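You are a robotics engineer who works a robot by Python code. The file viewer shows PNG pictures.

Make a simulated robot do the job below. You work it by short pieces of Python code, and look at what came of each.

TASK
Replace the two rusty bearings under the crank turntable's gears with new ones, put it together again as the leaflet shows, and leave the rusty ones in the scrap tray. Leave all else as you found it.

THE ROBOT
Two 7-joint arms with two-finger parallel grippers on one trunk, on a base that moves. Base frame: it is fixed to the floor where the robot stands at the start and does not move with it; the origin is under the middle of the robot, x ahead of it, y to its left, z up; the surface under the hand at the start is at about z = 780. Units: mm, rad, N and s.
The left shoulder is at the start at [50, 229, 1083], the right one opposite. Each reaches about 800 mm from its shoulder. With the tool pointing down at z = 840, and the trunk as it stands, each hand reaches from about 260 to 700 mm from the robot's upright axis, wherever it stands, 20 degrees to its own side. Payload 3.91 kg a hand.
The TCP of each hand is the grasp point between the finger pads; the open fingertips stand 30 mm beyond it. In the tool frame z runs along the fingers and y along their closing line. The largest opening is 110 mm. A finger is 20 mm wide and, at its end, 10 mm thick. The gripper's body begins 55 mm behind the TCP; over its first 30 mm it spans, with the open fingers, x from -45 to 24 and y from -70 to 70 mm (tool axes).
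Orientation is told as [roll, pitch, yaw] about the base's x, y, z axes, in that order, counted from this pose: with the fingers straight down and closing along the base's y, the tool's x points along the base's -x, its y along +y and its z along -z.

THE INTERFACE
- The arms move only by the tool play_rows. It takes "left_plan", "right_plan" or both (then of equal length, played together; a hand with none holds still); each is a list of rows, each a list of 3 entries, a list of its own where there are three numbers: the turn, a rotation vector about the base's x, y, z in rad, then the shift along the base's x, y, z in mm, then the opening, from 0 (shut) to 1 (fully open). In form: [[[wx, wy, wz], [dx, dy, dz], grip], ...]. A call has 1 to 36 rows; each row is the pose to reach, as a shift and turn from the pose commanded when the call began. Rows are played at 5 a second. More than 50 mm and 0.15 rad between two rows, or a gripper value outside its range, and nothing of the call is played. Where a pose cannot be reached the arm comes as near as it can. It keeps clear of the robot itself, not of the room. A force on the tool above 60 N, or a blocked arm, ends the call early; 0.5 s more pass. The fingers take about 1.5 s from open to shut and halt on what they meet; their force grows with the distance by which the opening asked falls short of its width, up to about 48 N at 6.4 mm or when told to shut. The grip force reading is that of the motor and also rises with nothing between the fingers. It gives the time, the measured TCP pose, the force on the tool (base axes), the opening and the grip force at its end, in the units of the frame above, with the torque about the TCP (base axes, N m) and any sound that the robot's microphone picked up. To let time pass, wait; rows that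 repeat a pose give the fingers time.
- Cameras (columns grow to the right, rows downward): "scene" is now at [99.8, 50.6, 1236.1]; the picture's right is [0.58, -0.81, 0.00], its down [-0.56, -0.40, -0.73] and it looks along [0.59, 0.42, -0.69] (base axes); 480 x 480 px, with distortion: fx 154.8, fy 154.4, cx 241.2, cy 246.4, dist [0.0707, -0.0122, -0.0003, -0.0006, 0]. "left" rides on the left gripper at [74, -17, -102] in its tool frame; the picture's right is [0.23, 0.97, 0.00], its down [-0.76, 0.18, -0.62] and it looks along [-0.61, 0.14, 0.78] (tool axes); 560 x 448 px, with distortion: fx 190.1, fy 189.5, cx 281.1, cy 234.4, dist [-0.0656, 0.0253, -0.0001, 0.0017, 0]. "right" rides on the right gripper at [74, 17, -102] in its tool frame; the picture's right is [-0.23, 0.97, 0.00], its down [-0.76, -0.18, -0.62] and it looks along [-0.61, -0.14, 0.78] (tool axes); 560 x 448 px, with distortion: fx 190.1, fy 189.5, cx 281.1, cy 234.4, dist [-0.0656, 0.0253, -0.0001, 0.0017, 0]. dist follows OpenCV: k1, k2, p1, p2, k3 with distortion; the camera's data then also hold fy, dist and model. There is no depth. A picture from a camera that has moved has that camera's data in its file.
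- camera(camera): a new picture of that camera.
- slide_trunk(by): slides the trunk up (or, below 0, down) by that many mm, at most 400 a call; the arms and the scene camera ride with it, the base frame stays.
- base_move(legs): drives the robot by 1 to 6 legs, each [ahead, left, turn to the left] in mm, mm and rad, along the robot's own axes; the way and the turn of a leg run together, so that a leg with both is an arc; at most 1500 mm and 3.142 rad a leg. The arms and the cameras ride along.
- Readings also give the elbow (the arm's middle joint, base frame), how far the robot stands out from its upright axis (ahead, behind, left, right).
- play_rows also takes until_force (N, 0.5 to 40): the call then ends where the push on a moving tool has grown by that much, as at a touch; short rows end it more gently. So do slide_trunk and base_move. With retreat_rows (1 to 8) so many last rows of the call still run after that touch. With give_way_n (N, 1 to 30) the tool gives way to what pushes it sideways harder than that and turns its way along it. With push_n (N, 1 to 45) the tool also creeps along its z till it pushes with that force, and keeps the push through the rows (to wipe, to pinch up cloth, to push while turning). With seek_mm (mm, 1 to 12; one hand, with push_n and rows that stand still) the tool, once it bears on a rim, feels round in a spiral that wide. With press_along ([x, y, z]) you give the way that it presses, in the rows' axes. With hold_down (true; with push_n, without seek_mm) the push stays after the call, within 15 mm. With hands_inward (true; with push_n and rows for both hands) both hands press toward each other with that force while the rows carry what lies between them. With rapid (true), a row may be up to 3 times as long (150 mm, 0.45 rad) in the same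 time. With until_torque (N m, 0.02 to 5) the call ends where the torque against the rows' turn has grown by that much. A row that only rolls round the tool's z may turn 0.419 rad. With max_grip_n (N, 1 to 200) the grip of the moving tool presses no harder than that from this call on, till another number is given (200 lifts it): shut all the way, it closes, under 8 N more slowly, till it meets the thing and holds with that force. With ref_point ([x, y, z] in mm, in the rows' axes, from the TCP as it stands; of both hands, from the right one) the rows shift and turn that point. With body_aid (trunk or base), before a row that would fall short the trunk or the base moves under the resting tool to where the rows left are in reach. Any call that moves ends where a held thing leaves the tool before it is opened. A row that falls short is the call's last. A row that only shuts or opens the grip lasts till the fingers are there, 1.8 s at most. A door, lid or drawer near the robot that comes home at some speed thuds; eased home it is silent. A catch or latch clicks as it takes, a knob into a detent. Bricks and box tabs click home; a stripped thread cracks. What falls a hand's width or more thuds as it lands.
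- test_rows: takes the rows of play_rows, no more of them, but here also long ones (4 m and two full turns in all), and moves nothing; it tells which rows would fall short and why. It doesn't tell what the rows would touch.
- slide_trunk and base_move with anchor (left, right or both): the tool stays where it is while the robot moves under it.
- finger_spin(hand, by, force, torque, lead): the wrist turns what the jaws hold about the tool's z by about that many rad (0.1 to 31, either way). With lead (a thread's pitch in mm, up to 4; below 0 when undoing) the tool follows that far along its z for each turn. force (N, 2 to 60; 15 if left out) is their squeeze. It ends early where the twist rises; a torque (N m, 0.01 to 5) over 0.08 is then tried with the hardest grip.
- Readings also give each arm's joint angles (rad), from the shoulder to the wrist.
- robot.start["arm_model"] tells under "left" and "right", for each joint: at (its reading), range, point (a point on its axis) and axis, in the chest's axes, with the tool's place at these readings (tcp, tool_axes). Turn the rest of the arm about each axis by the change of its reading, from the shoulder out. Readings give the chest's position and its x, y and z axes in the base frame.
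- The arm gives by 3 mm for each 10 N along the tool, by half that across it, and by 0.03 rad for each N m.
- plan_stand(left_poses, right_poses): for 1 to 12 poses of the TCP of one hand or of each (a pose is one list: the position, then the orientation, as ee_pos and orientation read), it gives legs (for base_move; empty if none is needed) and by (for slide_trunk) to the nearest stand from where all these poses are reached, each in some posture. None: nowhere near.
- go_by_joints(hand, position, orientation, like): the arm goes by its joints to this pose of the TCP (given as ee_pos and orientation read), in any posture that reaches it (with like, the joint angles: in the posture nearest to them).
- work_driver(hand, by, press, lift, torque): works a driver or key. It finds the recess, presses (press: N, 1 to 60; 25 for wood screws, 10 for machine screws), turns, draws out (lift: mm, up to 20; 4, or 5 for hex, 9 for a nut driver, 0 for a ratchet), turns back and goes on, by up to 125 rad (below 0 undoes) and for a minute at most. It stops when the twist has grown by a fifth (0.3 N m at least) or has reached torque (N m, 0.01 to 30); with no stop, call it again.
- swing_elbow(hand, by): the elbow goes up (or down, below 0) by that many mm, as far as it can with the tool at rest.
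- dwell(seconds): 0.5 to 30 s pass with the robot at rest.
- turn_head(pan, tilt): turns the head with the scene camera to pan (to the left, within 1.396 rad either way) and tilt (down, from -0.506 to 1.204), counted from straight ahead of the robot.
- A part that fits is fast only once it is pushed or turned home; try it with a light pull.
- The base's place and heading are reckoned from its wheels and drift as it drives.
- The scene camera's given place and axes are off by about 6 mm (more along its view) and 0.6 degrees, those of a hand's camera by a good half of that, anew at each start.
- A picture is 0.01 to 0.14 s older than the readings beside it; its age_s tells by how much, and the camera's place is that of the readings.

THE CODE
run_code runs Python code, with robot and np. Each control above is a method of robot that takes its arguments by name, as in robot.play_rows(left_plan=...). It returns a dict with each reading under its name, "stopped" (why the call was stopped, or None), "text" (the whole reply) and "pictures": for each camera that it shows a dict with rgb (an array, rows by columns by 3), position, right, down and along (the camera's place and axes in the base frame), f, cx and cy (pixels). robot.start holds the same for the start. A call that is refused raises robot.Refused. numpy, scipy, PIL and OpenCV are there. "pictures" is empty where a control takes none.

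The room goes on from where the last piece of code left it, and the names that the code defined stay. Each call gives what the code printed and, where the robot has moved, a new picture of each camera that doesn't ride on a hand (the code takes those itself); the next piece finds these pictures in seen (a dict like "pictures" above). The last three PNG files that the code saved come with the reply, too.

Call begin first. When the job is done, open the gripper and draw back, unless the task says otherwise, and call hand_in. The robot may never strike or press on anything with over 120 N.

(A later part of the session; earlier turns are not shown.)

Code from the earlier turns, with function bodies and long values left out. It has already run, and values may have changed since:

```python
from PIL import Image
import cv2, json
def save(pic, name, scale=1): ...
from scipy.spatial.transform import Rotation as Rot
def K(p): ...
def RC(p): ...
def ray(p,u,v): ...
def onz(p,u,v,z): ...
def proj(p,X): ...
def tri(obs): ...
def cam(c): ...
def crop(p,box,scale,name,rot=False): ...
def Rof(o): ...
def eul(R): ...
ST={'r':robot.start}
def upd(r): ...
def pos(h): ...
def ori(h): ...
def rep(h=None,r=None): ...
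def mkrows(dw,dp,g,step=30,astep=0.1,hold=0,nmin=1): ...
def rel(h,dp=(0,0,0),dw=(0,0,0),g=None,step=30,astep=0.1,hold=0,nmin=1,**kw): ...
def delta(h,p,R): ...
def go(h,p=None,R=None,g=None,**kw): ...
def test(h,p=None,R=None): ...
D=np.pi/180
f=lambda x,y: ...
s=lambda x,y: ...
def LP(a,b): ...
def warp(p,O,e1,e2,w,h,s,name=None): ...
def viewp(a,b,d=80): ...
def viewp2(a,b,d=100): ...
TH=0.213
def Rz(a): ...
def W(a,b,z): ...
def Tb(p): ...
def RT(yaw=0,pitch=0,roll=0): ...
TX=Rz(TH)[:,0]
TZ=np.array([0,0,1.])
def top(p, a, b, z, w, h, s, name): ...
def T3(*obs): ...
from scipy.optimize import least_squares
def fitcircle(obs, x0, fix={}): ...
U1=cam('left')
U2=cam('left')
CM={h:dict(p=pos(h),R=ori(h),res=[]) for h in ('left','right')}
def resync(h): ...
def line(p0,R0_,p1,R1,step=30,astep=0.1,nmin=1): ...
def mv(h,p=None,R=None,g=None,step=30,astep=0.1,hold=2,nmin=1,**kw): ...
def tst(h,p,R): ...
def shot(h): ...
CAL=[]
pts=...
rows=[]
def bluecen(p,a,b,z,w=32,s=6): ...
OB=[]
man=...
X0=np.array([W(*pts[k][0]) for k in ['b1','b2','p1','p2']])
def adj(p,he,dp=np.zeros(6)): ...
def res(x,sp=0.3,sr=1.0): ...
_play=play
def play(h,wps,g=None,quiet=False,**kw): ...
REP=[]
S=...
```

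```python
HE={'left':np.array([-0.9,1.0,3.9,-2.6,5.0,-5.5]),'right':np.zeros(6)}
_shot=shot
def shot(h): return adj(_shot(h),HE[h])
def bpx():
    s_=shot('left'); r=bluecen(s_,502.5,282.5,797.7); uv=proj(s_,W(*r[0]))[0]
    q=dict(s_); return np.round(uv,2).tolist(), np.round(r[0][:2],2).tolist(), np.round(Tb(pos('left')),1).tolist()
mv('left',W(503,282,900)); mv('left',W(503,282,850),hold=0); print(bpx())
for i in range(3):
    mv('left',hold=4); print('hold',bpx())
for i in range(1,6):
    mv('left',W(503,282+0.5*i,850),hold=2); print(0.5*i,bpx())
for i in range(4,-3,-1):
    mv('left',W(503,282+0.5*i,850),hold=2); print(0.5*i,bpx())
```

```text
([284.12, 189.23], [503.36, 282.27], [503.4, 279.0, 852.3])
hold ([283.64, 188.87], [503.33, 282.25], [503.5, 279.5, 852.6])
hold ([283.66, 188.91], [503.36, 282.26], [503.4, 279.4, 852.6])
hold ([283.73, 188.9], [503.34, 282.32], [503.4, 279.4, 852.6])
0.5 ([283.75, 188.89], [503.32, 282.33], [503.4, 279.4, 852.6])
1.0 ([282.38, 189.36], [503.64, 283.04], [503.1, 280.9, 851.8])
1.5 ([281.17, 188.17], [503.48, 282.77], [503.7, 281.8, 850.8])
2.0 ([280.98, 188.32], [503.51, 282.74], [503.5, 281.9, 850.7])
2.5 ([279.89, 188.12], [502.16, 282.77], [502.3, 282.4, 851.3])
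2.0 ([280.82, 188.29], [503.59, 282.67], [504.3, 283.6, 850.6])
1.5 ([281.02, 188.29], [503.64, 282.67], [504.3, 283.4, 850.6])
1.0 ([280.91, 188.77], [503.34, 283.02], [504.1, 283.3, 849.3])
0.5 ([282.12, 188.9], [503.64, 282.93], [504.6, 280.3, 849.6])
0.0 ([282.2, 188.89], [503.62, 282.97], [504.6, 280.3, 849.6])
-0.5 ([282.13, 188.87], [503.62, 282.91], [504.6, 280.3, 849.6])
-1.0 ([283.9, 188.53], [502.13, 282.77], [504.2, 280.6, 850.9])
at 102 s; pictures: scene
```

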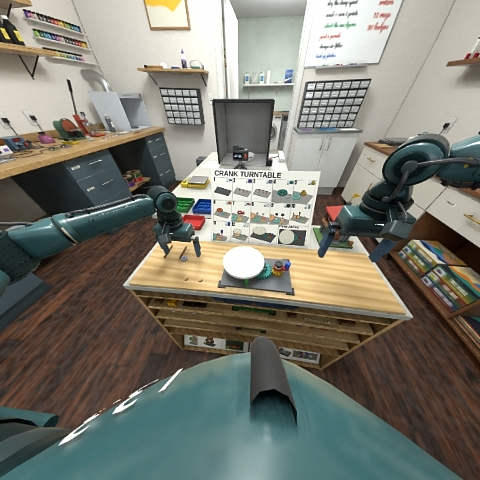

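```python
def F(h): return np.array(ST['r'][h+'_ft_force'],float)
def FT(h): return Rz(-TH)@F(h)
def st(h,tag=''):
    r=ST['r']; print(tag,h,'cmd',Tb(CM[h]['p']),'meas',Tb(pos(h)),'F',FT(h),'T',np.round(Rz(-TH)@np.array(r[h+'_wrist_torque']),2).tolist(),'open',r[h+'_opening'],'gf',r[h+'_grasp_force'])
mv('left',W(450,310,850),g=0.2); mv('left',W(450,310,828),hold=3); st('left')
for z in (825,823,821,819.5,818,816.5):
    mv('left',W(450,310,z),hold=3); st('left')
    if F('left')[2]>7: break
mv('left',W(450,310,900),g=1.0)
PV=[]
for a,b,z,yaw,pit in [(500,60,950,0,0),(430,120,920,0,-35),(480,-40,950,0,-10)]:
    mv('left',W(Tb(CM['left']['p'])[0],Tb(CM['left']['p'])[1],950),hold=0)
    mv('left',W(a,b,z),RT(yaw,pit)); PV.append(shot('left'))
for i,n in enumerate('abc'): crop(PV[i],(0,0,560,300),2.5,n+'.png',True)
```

```text
left cmd [450. 310. 828.] meas [451.5 307.5 828.5] F [-0.1 -0.4  0.1] T [0.02, -0.02, 0.03] open 21.5 gf 0.1
 left cmd [450. 310. 825.] meas [451.2 307.6 826. ] F [ 0.1  0.3 -0.3] T [0.02, 0.02, 0.0] open 21.5 gf 0.1
 left cmd [450. 310. 823.] meas [451.1 309.2 823.2] F [ 0.4 -0.2 -0.4] T [-0.01, 0.02, 0.0] open 21.5 gf 0.1
 left cmd [450. 310. 821.] meas [451.1 308.7 822.2] F [0.8 0.1 2.7] T [-0.05, 0.01, -0.04] open 21.5 gf 0.2
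 left cmd [450.  310.  819.5] meas [451.1 308.7 822.2] F [-1.3  0.5  5. ] T [-0.08, 0.03, -0.03] open 21.5 gf 0.1
 left cmd [450. 310. 818.] meas [451.1 308.7 822.2] F [-1.   0.6  7.1] T [-0.05, 0.06, -0.02] open 21.4 gf 0.0
at 118 s; pictures: scene, a.png, b.png, c.png
```

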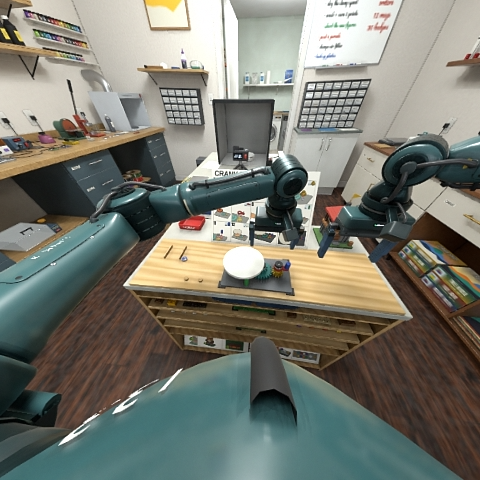

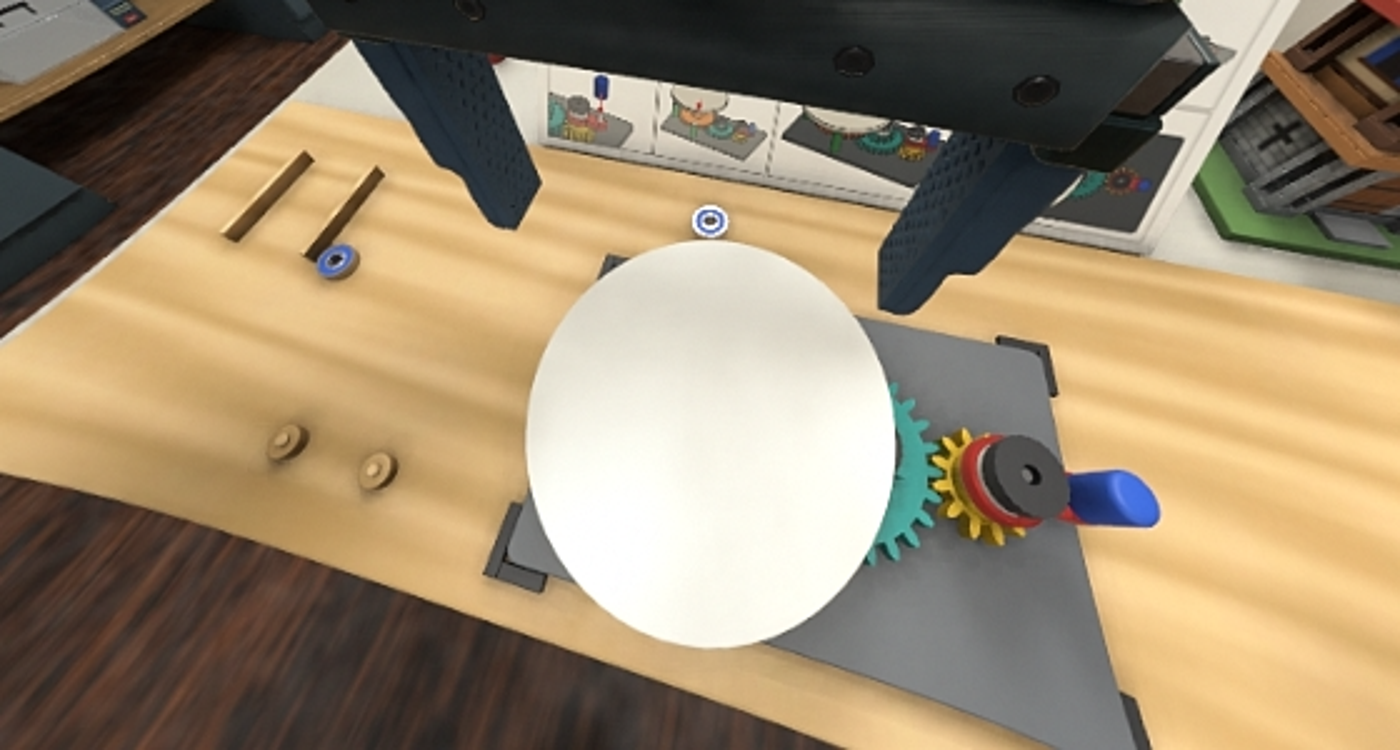

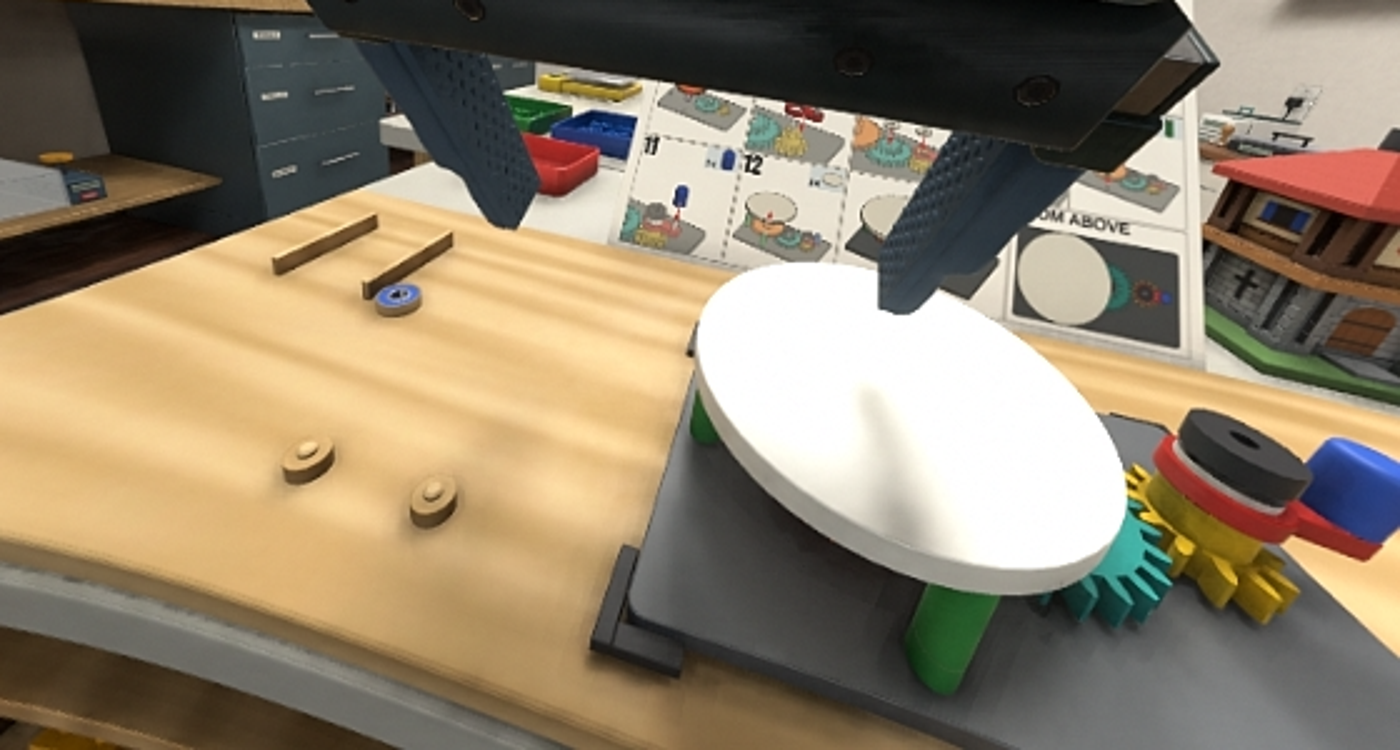

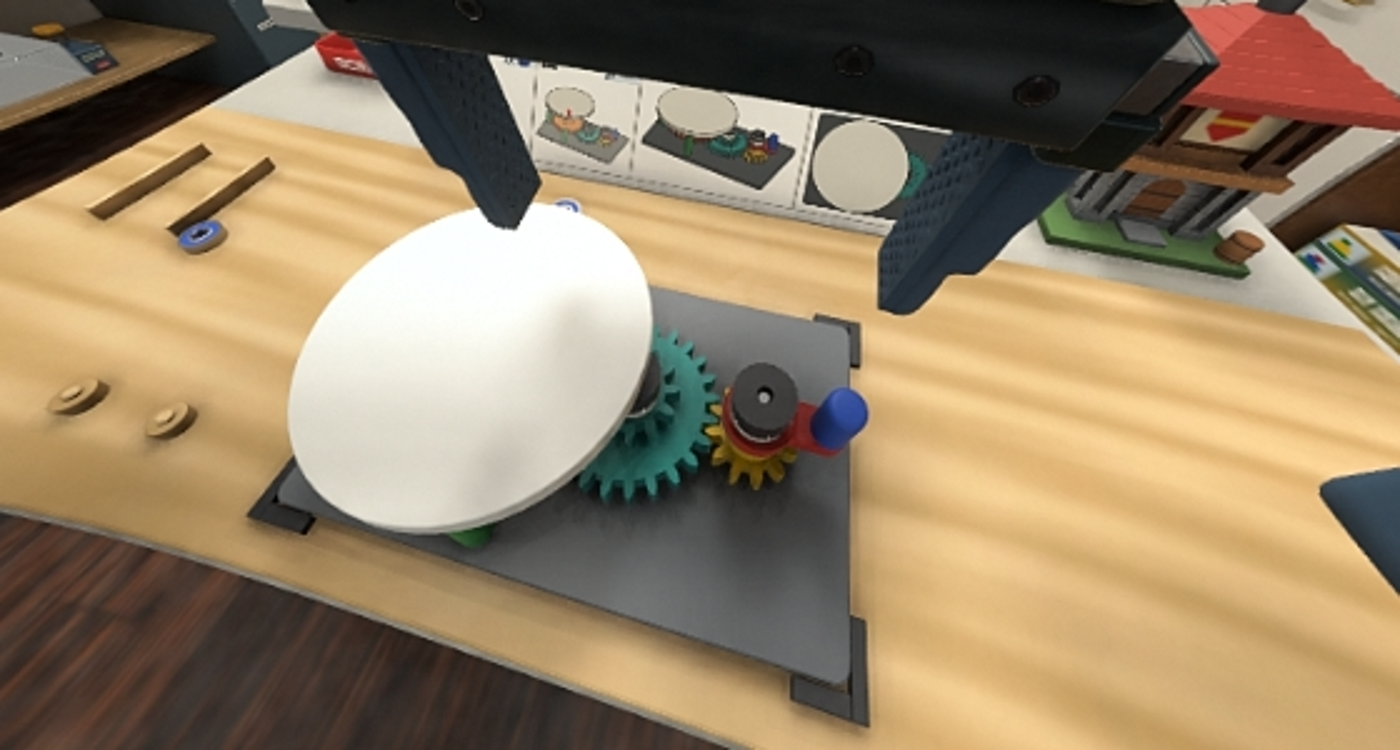

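```python
pl=fitcircle([(PV[0],[f(*q) for q in [(700,240),(527,435),(710,648),(560,316),(600,275),(800,265),(800,620),(600,600)]]),
 (PV[1],[f(*q) for q in [(696,345),(730,285),(815,263),(1000,330),(1100,422),(1126,490),(1090,552),(1000,570),(900,541),(800,483),(730,415)]]),
 (PV[2],[f(*q) for q in [(288,400),(320,313),(400,240),(600,222),(650,300),(630,385),(560,468),(430,527),(330,490)]])],(470,46,855,71))
print(pl)
print('cap',T3((PV[0],*f(1030,475)),(PV[1],*f(1243,439)),(PV[2],*f(764,394))))
print('post base front',Tb(onz(PV[1],*f(945,694),799)),Tb(onz(PV[2],*f(473,548),799)))
print('table edge',Tb(onz(PV[1],*f(400,640),792)),Tb(onz(PV[1],*f(400,690),780)),Tb(onz(PV[2],*f(400,645),792)))
mv('left',W(480,280,960),RT(0,0))
def RH(yaw,side):  # horizontal tool, closing line vertical; side=-1: camera on the right
    z=Rz(TH+yaw*D)@np.array([1.,0,0]); x=side*Rz(TH+yaw*D)@np.array([0,1.,0]); return np.array([x,np.cross(z,x),z]).T
for yaw in (0,15,30):
  for side in (-1,1):
    for p in (W(400,0,851),W(340,-15,851)):
        print(yaw,side,Tb(p),end=' '); tst('right',p,RH(yaw,side))
```

```text
(array([472.5,  47.5, 851.5,  69.9]), np.float64(1.023168316031869))
cap (array([472.7, -70.5, 852. ]), array([0.5, 0.6, 0.4]))
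post base front [407.   30.7 799. ] [407.1  28.2 799. ]
table edge [382.9 175.3 792. ] [379.6 172.5 780. ] [377.3  40.1 792. ]
0 -1 [400.   0. 851.] right hand would fall short: row 15 (row 15: joint 2, 3, 6 at its end (1 is at the shoulder); short by 9.0 mm and 0.07 rad; another posture of the arm reaches the last pose; with body_aid the robot looks for a place from which the rows are in reach)
0 -1 [340. -15. 851.] right hand would fall short: row 13, 14, 15 (row 13: joint 2, 6 at its end (1 is at the shoulder); short by 3.0 mm and 0.035 rad; another posture of the arm reaches the last pose; with body_aid the robot looks for a place from which the rows are in reach)
0 1 [400.   0. 851.] right hand would fall short: row 9, 10, 11, 12, 13, 14, 15 (row 9: joint 5 at its end (1 is at the shoulder); short by 7.0 mm and 0.052 rad; another posture of the arm reaches the last pose; with body_aid the robot looks for a place from which the rows are in reach)
0 1 [340. -15. 851.] right hand would fall short: row 8, 9, 10, 11, 12, 13, 14, 15 (row 8: joint 4 at its end (1 is at the shoulder); short by 18.0 mm and 0.14 rad; no clear posture reaches the last pose from here; it does with the base -71.0 mm ahead and 71.0 to the left; it does with the tool turned by [-0.052, 0.262, 0.0] rad about the base axes; with body_aid the robot looks for a place from which the rows are in reach)
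15 -1 [400.   0. 851.] right hand would fall short: row 16, 17 (row 16: joint 3, 5 at its end (1 is at the shoulder); short by 12.0 mm and 0.122 rad; another posture of the arm reaches the last pose; with body_aid the robot looks for a place from which the rows are in reach)
15 -1 [340. -15. 851.] right hand would fall short: row 15, 16, 17 (row 15: joint 3, 6 at its end (1 is at the shoulder); short by 10.0 mm and 0.087 rad; another posture of the arm reaches the last pose; with body_aid the robot looks for a place from which the rows are in reach)
15 1 [400.   0. 851.] right hand would fall short: row 9, 10, 11, 12, 13, 14 (row 9: joint 5 at its end (1 is at the shoulder); short by 7.0 mm and 0.052 rad; another posture of the arm reaches the last pose; with body_aid the robot looks for a place from which the rows are in reach)
15 1 [340. -15. 851.] right hand would fall short: row 8, 9, 10, 11, 12, 13, 14 (row 8: joint 4 at its end (1 is at the shoulder); short by 14.0 mm and 0.105 rad; the last pose is in reach with the trunk moved by -50.0 mm; with body_aid the robot looks for a place from which the rows are in reach)
30 -1 [400.   0. 851.] right hand would fall short: row 14, 15, 16, 17, 18 (row 14: joint 3, 5 at its end (1 is at the shoulder); short by 11.0 mm and 0.105 rad; another posture of the arm reaches the last pose; with body_aid the robot looks for a place from which the rows are in reach)
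30 -1 [340. -15. 851.] right hand would fall short: row 14, 15, 16, 17, 18 (row 14: joint 3, 5 at its end (1 is at the shoulder); short by 6.0 mm and 0.07 rad; another posture of the arm reaches the last pose; with body_aid the robot looks for a place from which the rows are in reach)
30 1 [400.   0. 851.] right hand would fall short: row 12, 13 (row 12: the arm would meet the robot's body; short by 10.0 mm and 0.07 rad; another posture of the arm reaches the last pose; with body_aid the robot looks for a place from which the rows are in reach)
30 1 [340. -15. 851.] right hand would fall short: row 12, 13 (row 12: the arm would meet the robot's body; short by 17.0 mm and 0.122 rad; the last pose is in reach with the trunk moved by -50.0 mm; with body_aid the robot looks for a place from which the rows are in reach)
at 121 s; pictures: scene
```

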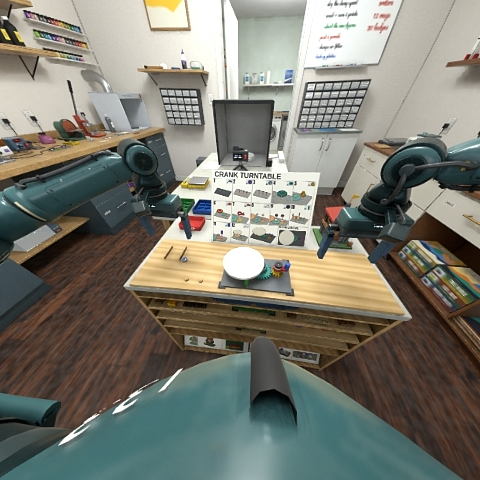

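```python
AM=robot.start['arm_model']
def fk(h,q,full=False):
    m=AM[h]; R=np.eye(3); t=np.zeros(3); P=[]
    for i in range(7):
        ax=np.array(m['axis'][i]); ax=ax/np.linalg.norm(ax); pt=np.array(m['point'][i])
        P.append(R@pt+t)
        Ri=Rot.from_rotvec(ax*(q[i]-m['at'][i])).as_matrix(); t=R@(pt-Ri@pt)+t; R=R@Ri
    out=(R@np.array(m['tcp'])+t, R@np.array(m['tool_axes']).T)
    return out+(P,) if full else out
def chest():
    r=ST['r']; return np.array(r['chest position']),np.array(r['chest axes']).T
for h in ('left','right'):
    c,A=chest(); p,R=fk(h,ST['r'][h+'_joint angles']); print(c+A@p,pos(h),Rot.from_matrix(A@R@ori(h).T).as_rotvec()*1000,ST['r'][h+'_joint angles'])
def ik(h,p,R,c,A,q0=None,n=12,w=3):
    rg=np.array(AM[h]['range']); pc=A.T@(p-c); Rc=A.T@R; sols=[]; rs=np.random.RandomState(0)
    mid=rg.mean(1); hw=(rg[:,1]-rg[:,0])/2
    for k in range(n):
        q=np.array(q0) if (q0 is not None and k==0) else rs.uniform(rg[:,0],rg[:,1])
        def r_(q):
            a,b=fk(h,q); mg=np.minimum(q-rg[:,0],rg[:,1]-q)
            return np.r_[a-pc,300*Rot.from_matrix(b@Rc.T).as_rotvec(),w*np.exp(-mg/0.3)]
        s_=least_squares(r_,np.clip(q,rg[:,0]+1e-3,rg[:,1]-1e-3),bounds=(rg[:,0],rg[:,1]),max_nfev=60)
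        if np.linalg.norm(s_.fun[:6])<1:
            q=s_.x; mg=np.minimum(q-rg[:,0],rg[:,1]-q).min()
            if not any(np.abs(q-o[1]).max()<0.4 for o in sols): sols.append((mg,q,Tb(c+A@fk(h,q,True)[2][3])))
    return sorted(sols,key=lambda s:-s[0])
c,A=chest()
for back,dz in ((0,0),(80,0),(80,-60)):
  for side in (-1,1):
    for s_ in ik('right',W(405,0,851),RH(15,side),c-TX*back+TZ*dz,A,n=10): print(back,dz,side,round(s_[0],2),np.round(s_[1],2).tolist(),s_[2])
```

```text
[411.3 542.6 964.1] [411.  543.  961.7] [-0.7  0.1  0. ] [1.44, 0.899, -1.216, 1.667, 1.504, -1.827, 0.733]
[464.3  40.6 979.5] [463.6  41.2 978.2] [0.4 0.4 1. ] [2.251, 0.82, -2.199, 1.92, -1.176, 1.337, -2.225]
0 0 -1 0.46 [0.61, 0.47, -1.58, 2.05, -0.96, -1.33, -0.01] [ 216.4 -349.5  865.1]
0 0 -1 0.46 [-0.01, 0.27, -0.93, 2.05, -1.15, -0.77, -0.36] [  59.4 -296.3  795.6]
0 0 -1 0.44 [-0.25, 0.04, -0.68, 2.05, 1.99, 0.46, 2.54] [ -12.3 -229.6  794.5]
0 0 -1 0.0 [-0.52, -0.4, -0.39, 2.05, -2.66, 0.14, 0.57] [ -74.6 -101.6  844.6]
0 0 1 0.44 [-0.26, 0.04, -0.68, 2.05, -1.15, -0.46, 2.53] [ -12.7 -229.1  794.6]
0 0 1 0.24 [1.18, 0.3, -2.16, 2.05, -0.64, -1.74, -2.76] [ 325.2 -303.5  973.3]
0 0 1 0.0 [-0.52, -0.4, -0.39, 2.05, -2.66, 0.14, -2.57] [ -74.6 -101.6  844.6]
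80 0 -1 0.65 [0.62, 0.43, -1.37, 1.87, -0.88, -1.09, -0.01] [ 143.1 -339.2  864.9]
80 0 -1 0.65 [0.25, 0.28, -0.95, 1.87, -0.98, -0.77, -0.3] [  57.7 -297.7  808.5]
80 0 -1 0.44 [0.0, 0.04, -0.64, 1.87, 2.18, 0.48, 2.51] [ -11.7 -228.3  788.5]
80 0 1 0.43 [-0.0, 0.03, -0.63, 1.87, -0.96, -0.47, 2.5] [ -13.2 -226.4  788.4]
80 0 1 0.36 [1.28, 0.32, -2.13, 1.87, -0.54, -1.52, -2.64] [ 256.  -306.4 1002.7]
80 -60 -1 0.5 [0.6, 0.42, -1.23, 2.01, -0.74, -1.1, -0.24] [ 142.6 -335.2  802.6]
80 -60 -1 0.48 [0.18, 0.15, -0.77, 2.01, 2.38, 0.74, 2.44] [  39.4 -259.6  737.2]
80 -60 1 0.5 [0.16, 0.13, -0.75, 2.01, -0.76, -0.72, 2.41] [  33.8 -253.7  735.5]
80 -60 1 0.36 [1.48, 0.31, -2.15, 2.01, -0.37, -1.57, -2.64] [ 269.9 -304.7 1001.9]
at 121 s; pictures: none, as the robot has not moved
```

```python
mv('right',W(400,-250,1020),RT(0,0)); st('right')
c,A=chest(); RP=RH(15,-1)
sol=ik('right',W(420,-130,1010),RP,c,A,q0=[0.61,0.47,-1.58,2.05,-0.96,-1.33,-0.01],n=1)[0]; print(sol[0],np.round(sol[1],2).tolist(),sol[2])
q0=np.array(ST['r']['right_joint angles'])
for t in np.linspace(0,1,8):
    p,R,P=fk('right',q0+(sol[1]-q0)*t,True); print(Tb(c+A@p),Tb(c+A@P[5]),Tb(c+A@P[3]))
print(eul(RP).tolist())
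```

```text
right cmd [ 400. -250. 1020.] meas [ 398.1 -250.1 1021.5] F [-0.5  0.2 -0.3] T [-0.0, -0.01, -0.02] open 109.9 gf 0.1
Traceback (most recent call last):
  File "code26", line 4, in <module>
    sol=ik('right',W(420,-130,1010),RP,c,A,q0=[0.61,0.47,-1.58,2.05,-0.96,-1.33,-0.01],n=1)[0]; print(sol[0],np.round(sol[1],2).tolist(),sol[2])
        ~~~~~~~~~~~~~~~~~~~~~~~~~~~~~~~~~~~~~~~~~~~~~~~~~~~~~~~~~~~~~~~~~~~~~~~~~~~~~~~~~~~^^^
IndexError: list index out of range
at 122 s; pictures: scene
```

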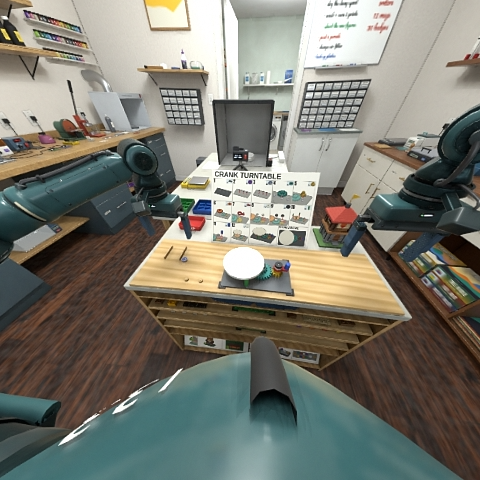

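```python
c,A=chest()
PS=W(510,-80,1000)
sol=ik('right',PS,RP,c,A,q0=[0.9,0.47,-1.58,2.05,-0.96,-1.33,-0.01],n=1)[0]; print(sol[0],np.round(sol[1],2).tolist(),sol[2])
q0=np.array(ST['r']['right_joint angles']); print(q0.tolist())
for t in np.linspace(0,1,8):
    p,R,P=fk('right',q0+(sol[1]-q0)*t,True); print(Tb(c+A@p),Tb(c+A@P[5]),Tb(c+A@P[3]))
print(eul(RP).tolist())
```

```text
0.29998433542652503 [0.96, 0.73, -1.29, 2.21, -0.37, -1.14, -0.16] [ 256.2 -419.3  964.3]
[2.377, 0.951, -2.173, 1.988, -1.138, 1.487, -2.255]
[ 398.6 -249.9 1023.1] [ 398.5 -249.3 1213.1] [ 195.2 -470.2 1230.5]
[ 404.7 -149.9  998.4] [ 401.4 -221.8 1174.2] [ 224.5 -462.9 1206. ]
[ 403.2  -62.5 1002.9] [ 398.  -197.2 1136.8] [ 249.1 -455.6 1174.8]
[ 408.3   -1.7 1028.1] [ 389.3 -175.7 1102.1] [ 267.3 -448.2 1137.9]
[ 428.6   24.2 1056.9] [ 376.4 -158.  1071. ] [ 277.9 -440.9 1096.6]
[ 461.8   14.9 1069.2] [ 360.9 -144.2 1043.8] [ 279.9 -433.6 1052.6]
[ 495.1  -23.5 1050.9] [ 344.  -134.5 1020.4] [ 272.8 -426.4 1007.9]
[ 510.1  -80.  1000. ] [ 326.5 -129.2 1000.1] [ 256.2 -419.3  964.3]
[-1.5707963267948966, 0.0, 2.0455957145940458]
at 122 s; pictures: none, as the robot has not moved
```

```python
r=upd(robot.go_by_joints(hand='right',position=list(map(float,PS)),orientation=list(map(float,eul(RP))),like=list(map(float,sol[1]))))
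rep('right'); print(r['right_joint angles'],Tb(r['right_elbow']))
CM['right']=dict(p=PS.copy(),R=RP.copy(),res=[])
st('right')
tst('right',W(350,-15,940),RP)
tst('right',W(350,-15,851),RP)
```

```text
right pos [517.2, 193.8, 1000.1] ori [-1.569, -0.001, 2.047] F [0.3, -0.3, -0.5] T [-0.01, 0.01, -0.03] open 109.9 gf 0.0 stop None
[1.234, 0.761, -1.581, 2.211, -0.36, -1.206, 0.051] [ 277.9 -427.1 1022. ]
 right cmd [ 510.  -80. 1000.] meas [ 511.6  -81.2 1000.1] F [ 0.2 -0.4 -0.5] T [-0.01, 0.01, -0.03] open 109.9 gf 0.0
every row is in reach
every row is in reach
at 126 s; pictures: scene
```

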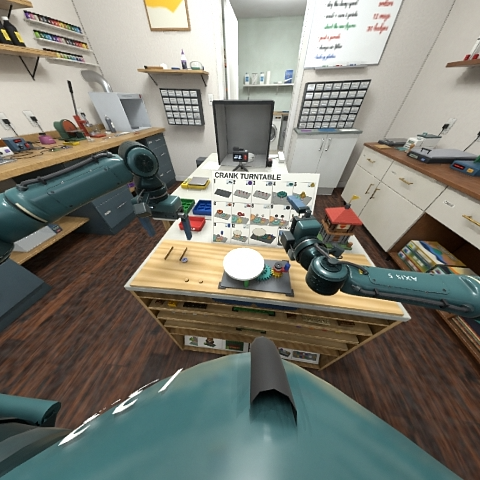

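```python
dP=np.array([np.cos(15*D),np.sin(15*D)]); nP=np.array([-dP[1],dP[0]]); CP=np.array([472.5,47.5])
def PG(d,z,n=-25): q=CP+dP*d+nP*n; return W(q[0],q[1],z)
mv('right',PG(-115,945),RP,g=0.16,hold=0); mv('right',PG(-115,849),hold=3); st('right'); print(ST['r']['right_joint angles'],Tb(ST['r']['right_elbow']))
G0=shot('right')
def rot90(p,box,scale,name,k=1):
    im=Image.fromarray(np.asarray(p['rgb']).astype(np.uint8)).crop(box); im=im.resize((int(im.width*scale),int(im.height*scale)),Image.BICUBIC).rotate(90*k,expand=True); im.save(name)
def persp(p,target,fov,name,size=(1200,800),up=None):
    o=np.array(p['position']); z=np.array(target)-o; dist=np.linalg.norm(z); z/=dist
    up=TZ if up is None else up
    x=np.cross(z,up); x/=np.linalg.norm(x); y=np.cross(z,x); s=size[0]/fov; w=fov; h=size[1]/s
    return warp(p,np.array(target)-x*w/2-y*h/2,x,y,w,h,s,name)
persp(G0,PG(-60,840),200,'a.png');
```

```text
right cmd [367.9  -6.4 849. ] meas [371.2  -5.9 848.3] F [ 0.2 -0.  -0.2] T [0.0, -0.03, -0.03] open 17.4 gf 0.0
[0.86, 0.435, -1.929, 2.119, -0.894, -1.62, 0.14] [ 269.2 -340.8  907.2]
at 129 s; pictures: scene, a.png
```

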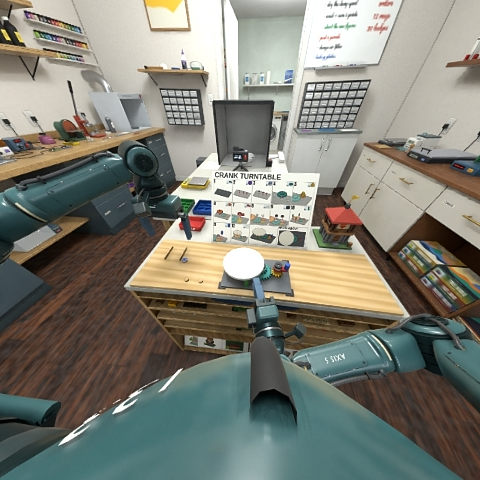

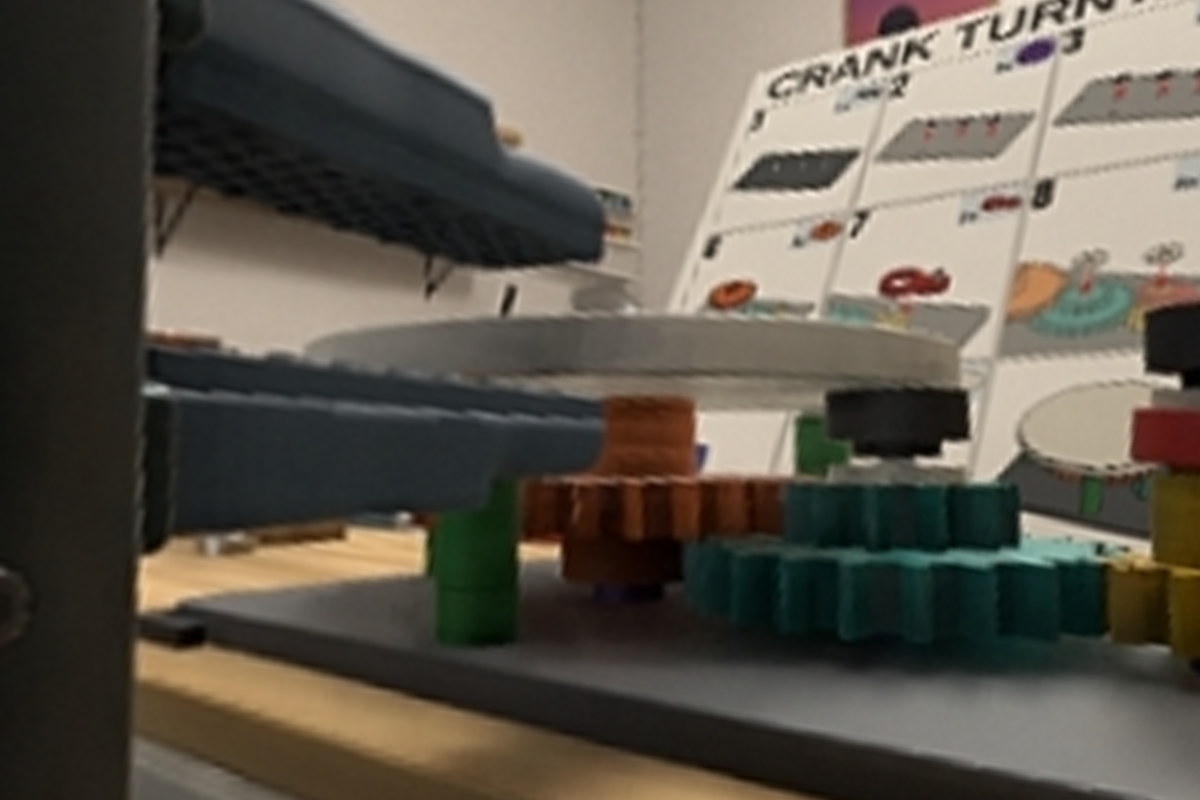

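```python
for d in (-100,-90,-80,-72):
    mv('right',PG(d,849),g=0.145,step=5,hold=2); st('right',d)
    if np.linalg.norm(F('right'))>3: break
G1=shot('right'); persp(G1,PG(-50,840),160,'a.png');
mv('left',W(470,110,960),RT(0,0)); G2=shot('left'); top(G2,450,30,853,240,200,5,'b.png');
```

```text
-100 right cmd [382.4  -2.5 849. ] meas [382.2  -2.6 849.6] F [-0.4  0.1 -0.9] T [-0.0, -0.01, 0.02] open 16.4 gf 0.2
-90 right cmd [392.    0.1 849. ] meas [393.8   1.4 849.2] F [-0.3 -0.3 -0.3] T [0.02, -0.05, 0.0] open 16.4 gf 0.1
-80 right cmd [401.7   2.6 849. ] meas [401.2   1.1 848.3] F [ 0.2 -0.2  0.2] T [0.01, 0.03, -0.03] open 16.4 gf 0.0
-72 right cmd [409.4   4.7 849. ] meas [410.3   4.3 848.7] F [ 0.6  0.9 -0.4] T [0.01, -0.01, 0.02] open 16.4 gf 0.1
at 134 s; pictures: scene, a.png, b.png
```

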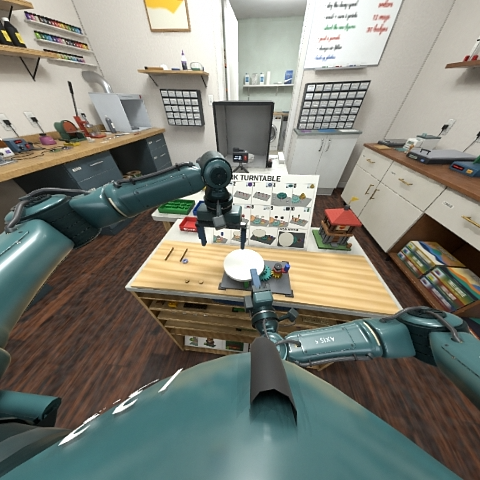

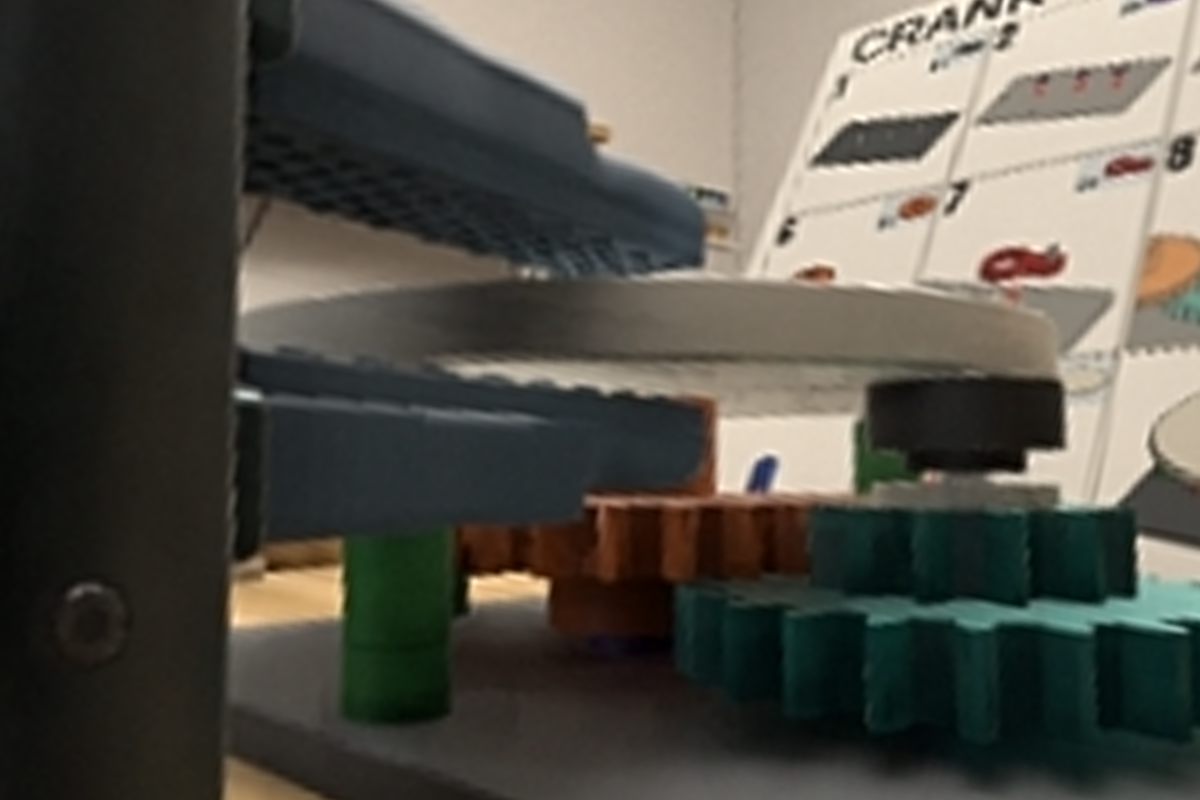

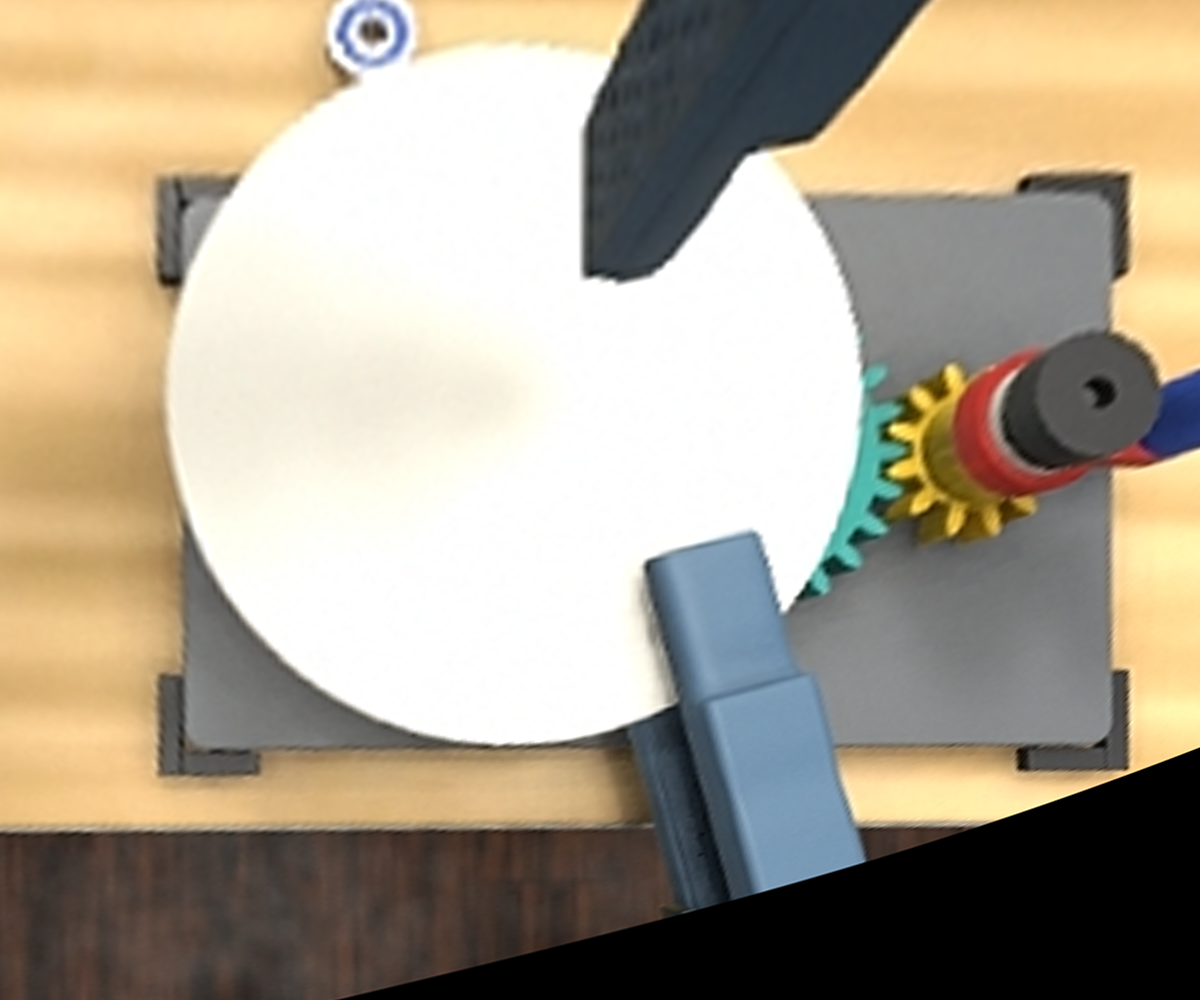

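```python
mv('right',g=0.0,hold=6,max_grip_n=45); st('right','closed')
GREF={0:shot('right')}; GL0=shot('left')
for dz in (1.5,3,5,8):
    mv('right',PG(-72,849+dz),hold=3); st('right',dz); GREF[dz]=shot('right')
    if abs(F('right')[2])>9: break
persp(GREF[dz],PG(-50,840),160,'a.png');
```

```text
closed right cmd [409.4   4.7 849. ] meas [410.1   4.5 848.6] F [-0.4 -0.2 -0.4] T [0.01, -0.01, -0.02] open 9.4 gf 48.1
1.5 right cmd [409.4   4.7 850.5] meas [410.1   4.6 850.5] F [-0.8 -0.1 -0.8] T [-0.08, 0.01, -0.01] open 9.3 gf 47.8
3 right cmd [409.4   4.7 852. ] meas [410.5   5.3 853.2] F [-0.4 -0.5 -0.9] T [-0.04, 0.04, 0.0] open 9.3 gf 48.5
5 right cmd [409.4   4.7 854. ] meas [410.5   4.6 854. ] F [ 0.1 -0.5 -0.7] T [-0.04, 0.03, 0.02] open 9.3 gf 48.1
8 right cmd [409.4   4.7 857. ] meas [408.8   4.7 857.5] F [-0.4  0.1 -0.7] T [-0.04, 0.07, -0.03] open 9.3 gf 48.1
at 140 s; pictures: scene, a.png
```

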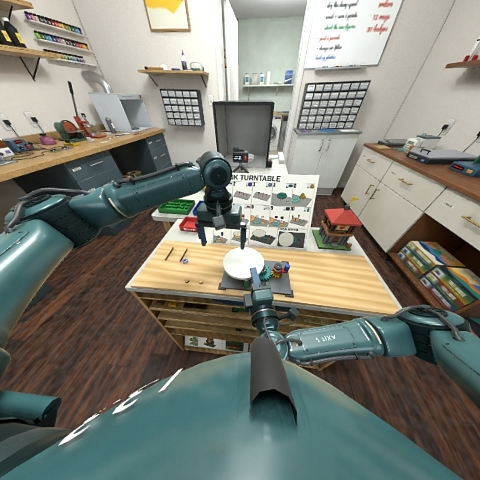

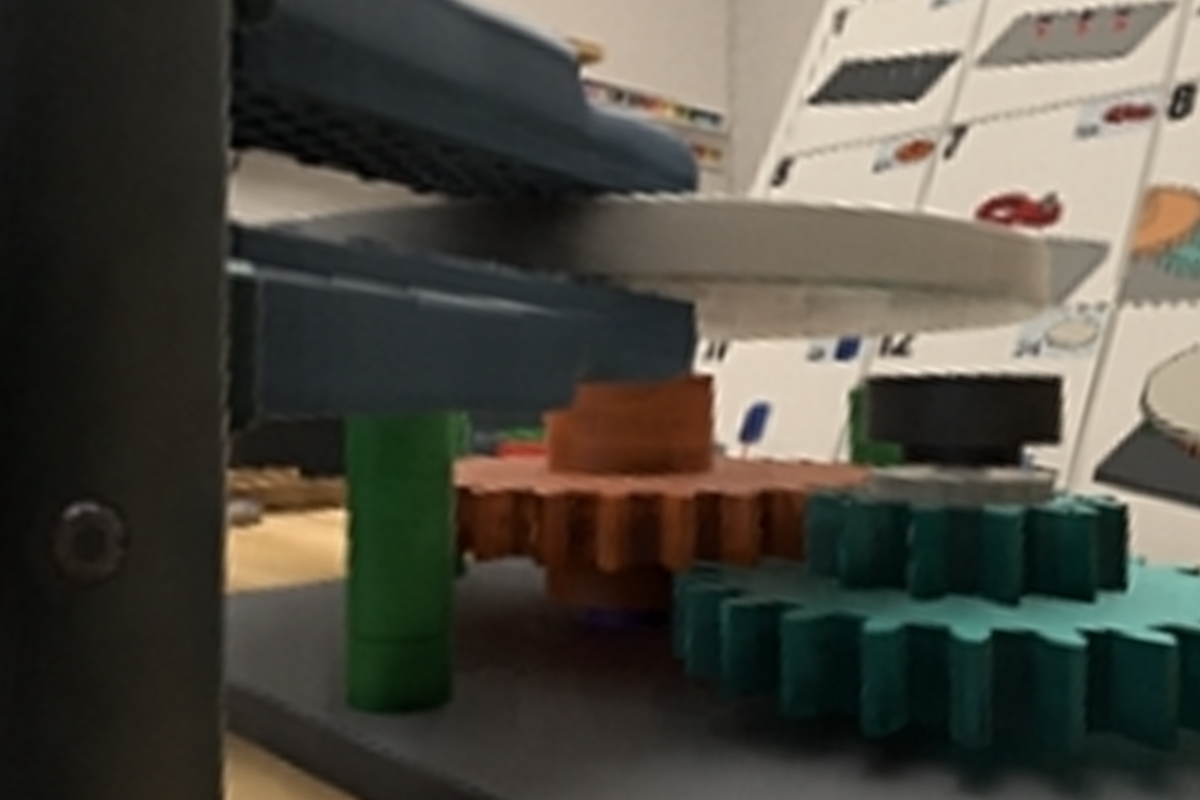

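```python
for dz in (12,18,30):
    mv('right',PG(-72,849+dz),hold=3,step=5); st('right',dz); GREF[dz]=shot('right')
persp(GREF[30],W(472,47,850),130,'a.png')
mv('left',W(480,260,960),RT(0,0))
mv('right',PG(-72,935),hold=2); GREF[86]=shot('right'); persp(GREF[86],W(472,47,880),200,'b.png'); st('right')
tst('right',W(420,-330,935),RH(-15,-1))
```

```text
12 right cmd [409.4   4.7 861. ] meas [409.3   5.4 861.4] F [-0.4 -0.4 -0.8] T [-0.02, 0.05, -0.01] open 9.3 gf 47.7
18 right cmd [409.4   4.7 867. ] meas [409.5   6.1 868.1] F [ 1.5 -0.  -1.8] T [-0.03, 0.06, -0.02] open 9.3 gf 47.6
30 right cmd [409.4   4.7 879. ] meas [408.5   4.6 880. ] F [ 0.2 -0.1  0. ] T [-0.03, 0.05, 0.01] open 9.3 gf 48.1
 right cmd [409.4   4.7 935. ] meas [409.4   6.6 937.3] F [ 0.8 -0.3 -0.9] T [-0.03, 0.06, 0.0] open 9.3 gf 48.1
every row is in reach
at 146 s; pictures: scene, a.png, b.png
```

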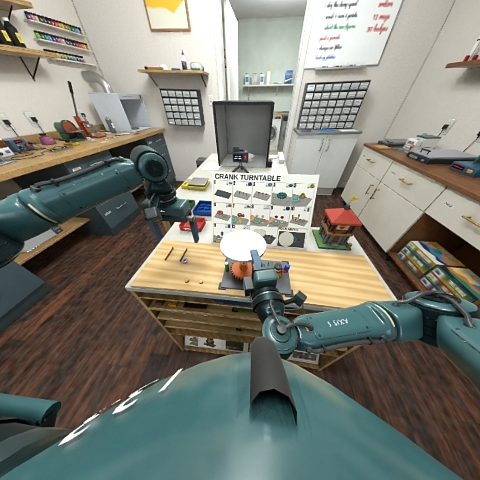

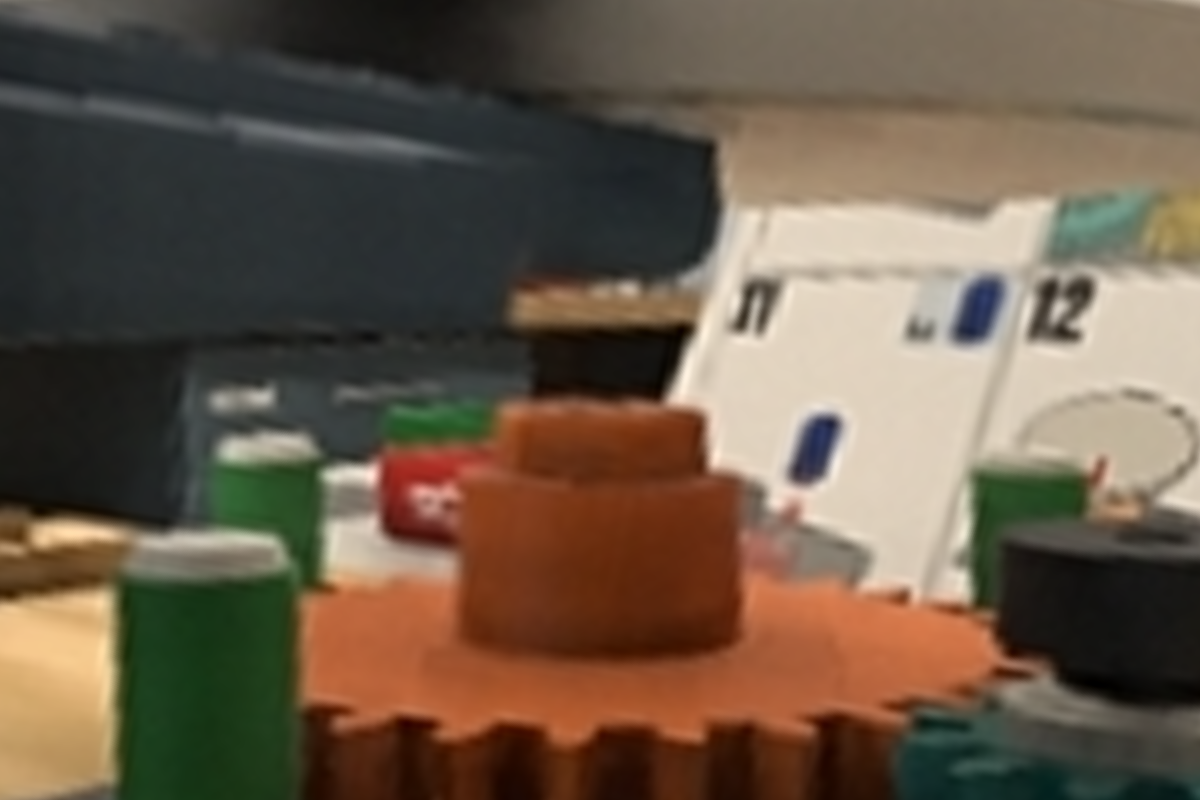

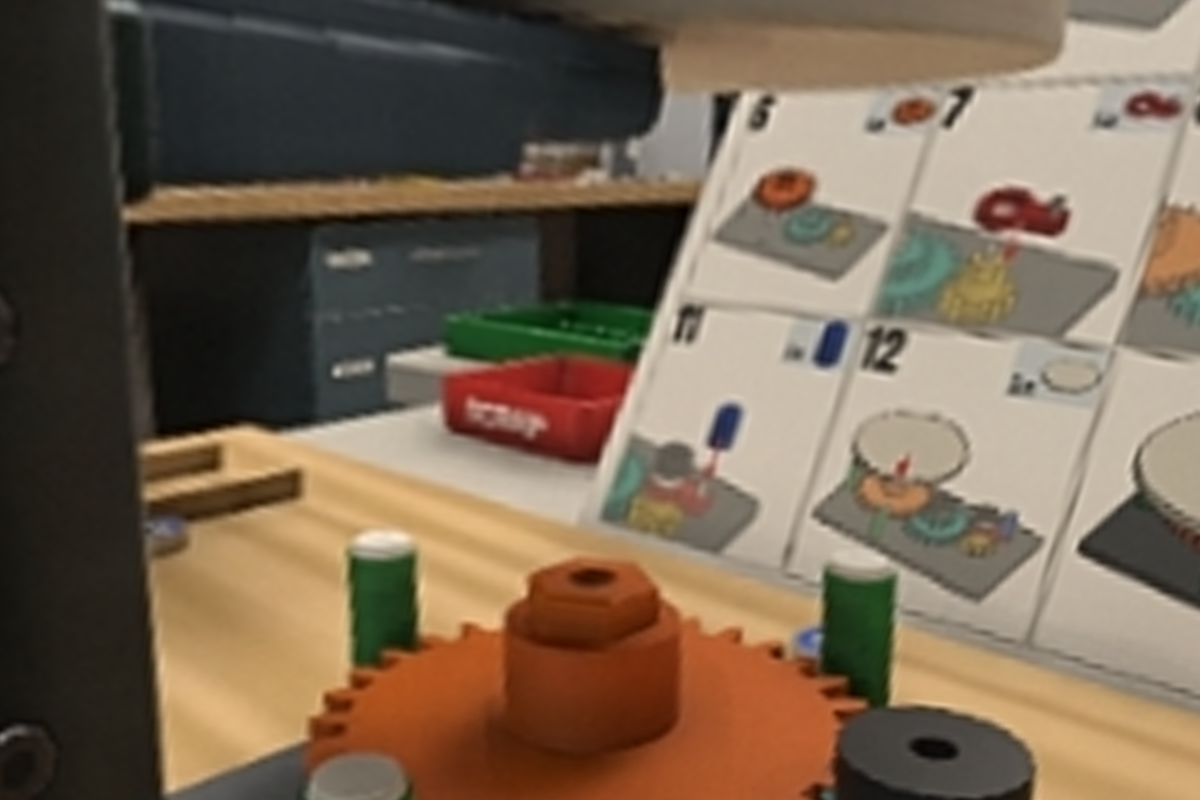

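```python
QR_grip=ST['r']['right_joint angles']
PARK=(W(440,-370,935),RH(-10,-1))
mv('right',W(430,-60,945),RP,hold=0,step=20); mv('right',*PARK,step=20,astep=0.05); st('right'); print(ST['r']['right_joint angles'],Tb(ST['r']['right_elbow']))
OV=[]
for a,b,z,yaw,pit in [(520,50,930,0,0),(520,-20,930,0,0),(520,-75,930,0,0),(473,47,905,0,0),(473,-16,905,0,0),(473,-71,905,0,0)]:
    mv('left',W(a,b,z),RT(yaw,pit)); OV.append(shot('left'))
top(OV[1],473,0,828,260,160,5,'a.png'); crop(OV[4],(0,0,560,300),2.5,'b.png',True)
```

```text
right cmd [ 440. -370.  935.] meas [ 439.7 -367.3  934.6] F [-0.5 -0.5 -1. ] T [0.01, 0.05, 0.02] open 9.3 gf 47.8
[0.984, 1.506, -1.698, 2.3, -0.775, -1.175, 0.527] [  84.1 -534.7 1086.4]
at 158 s; pictures: scene, a.png, b.png
```

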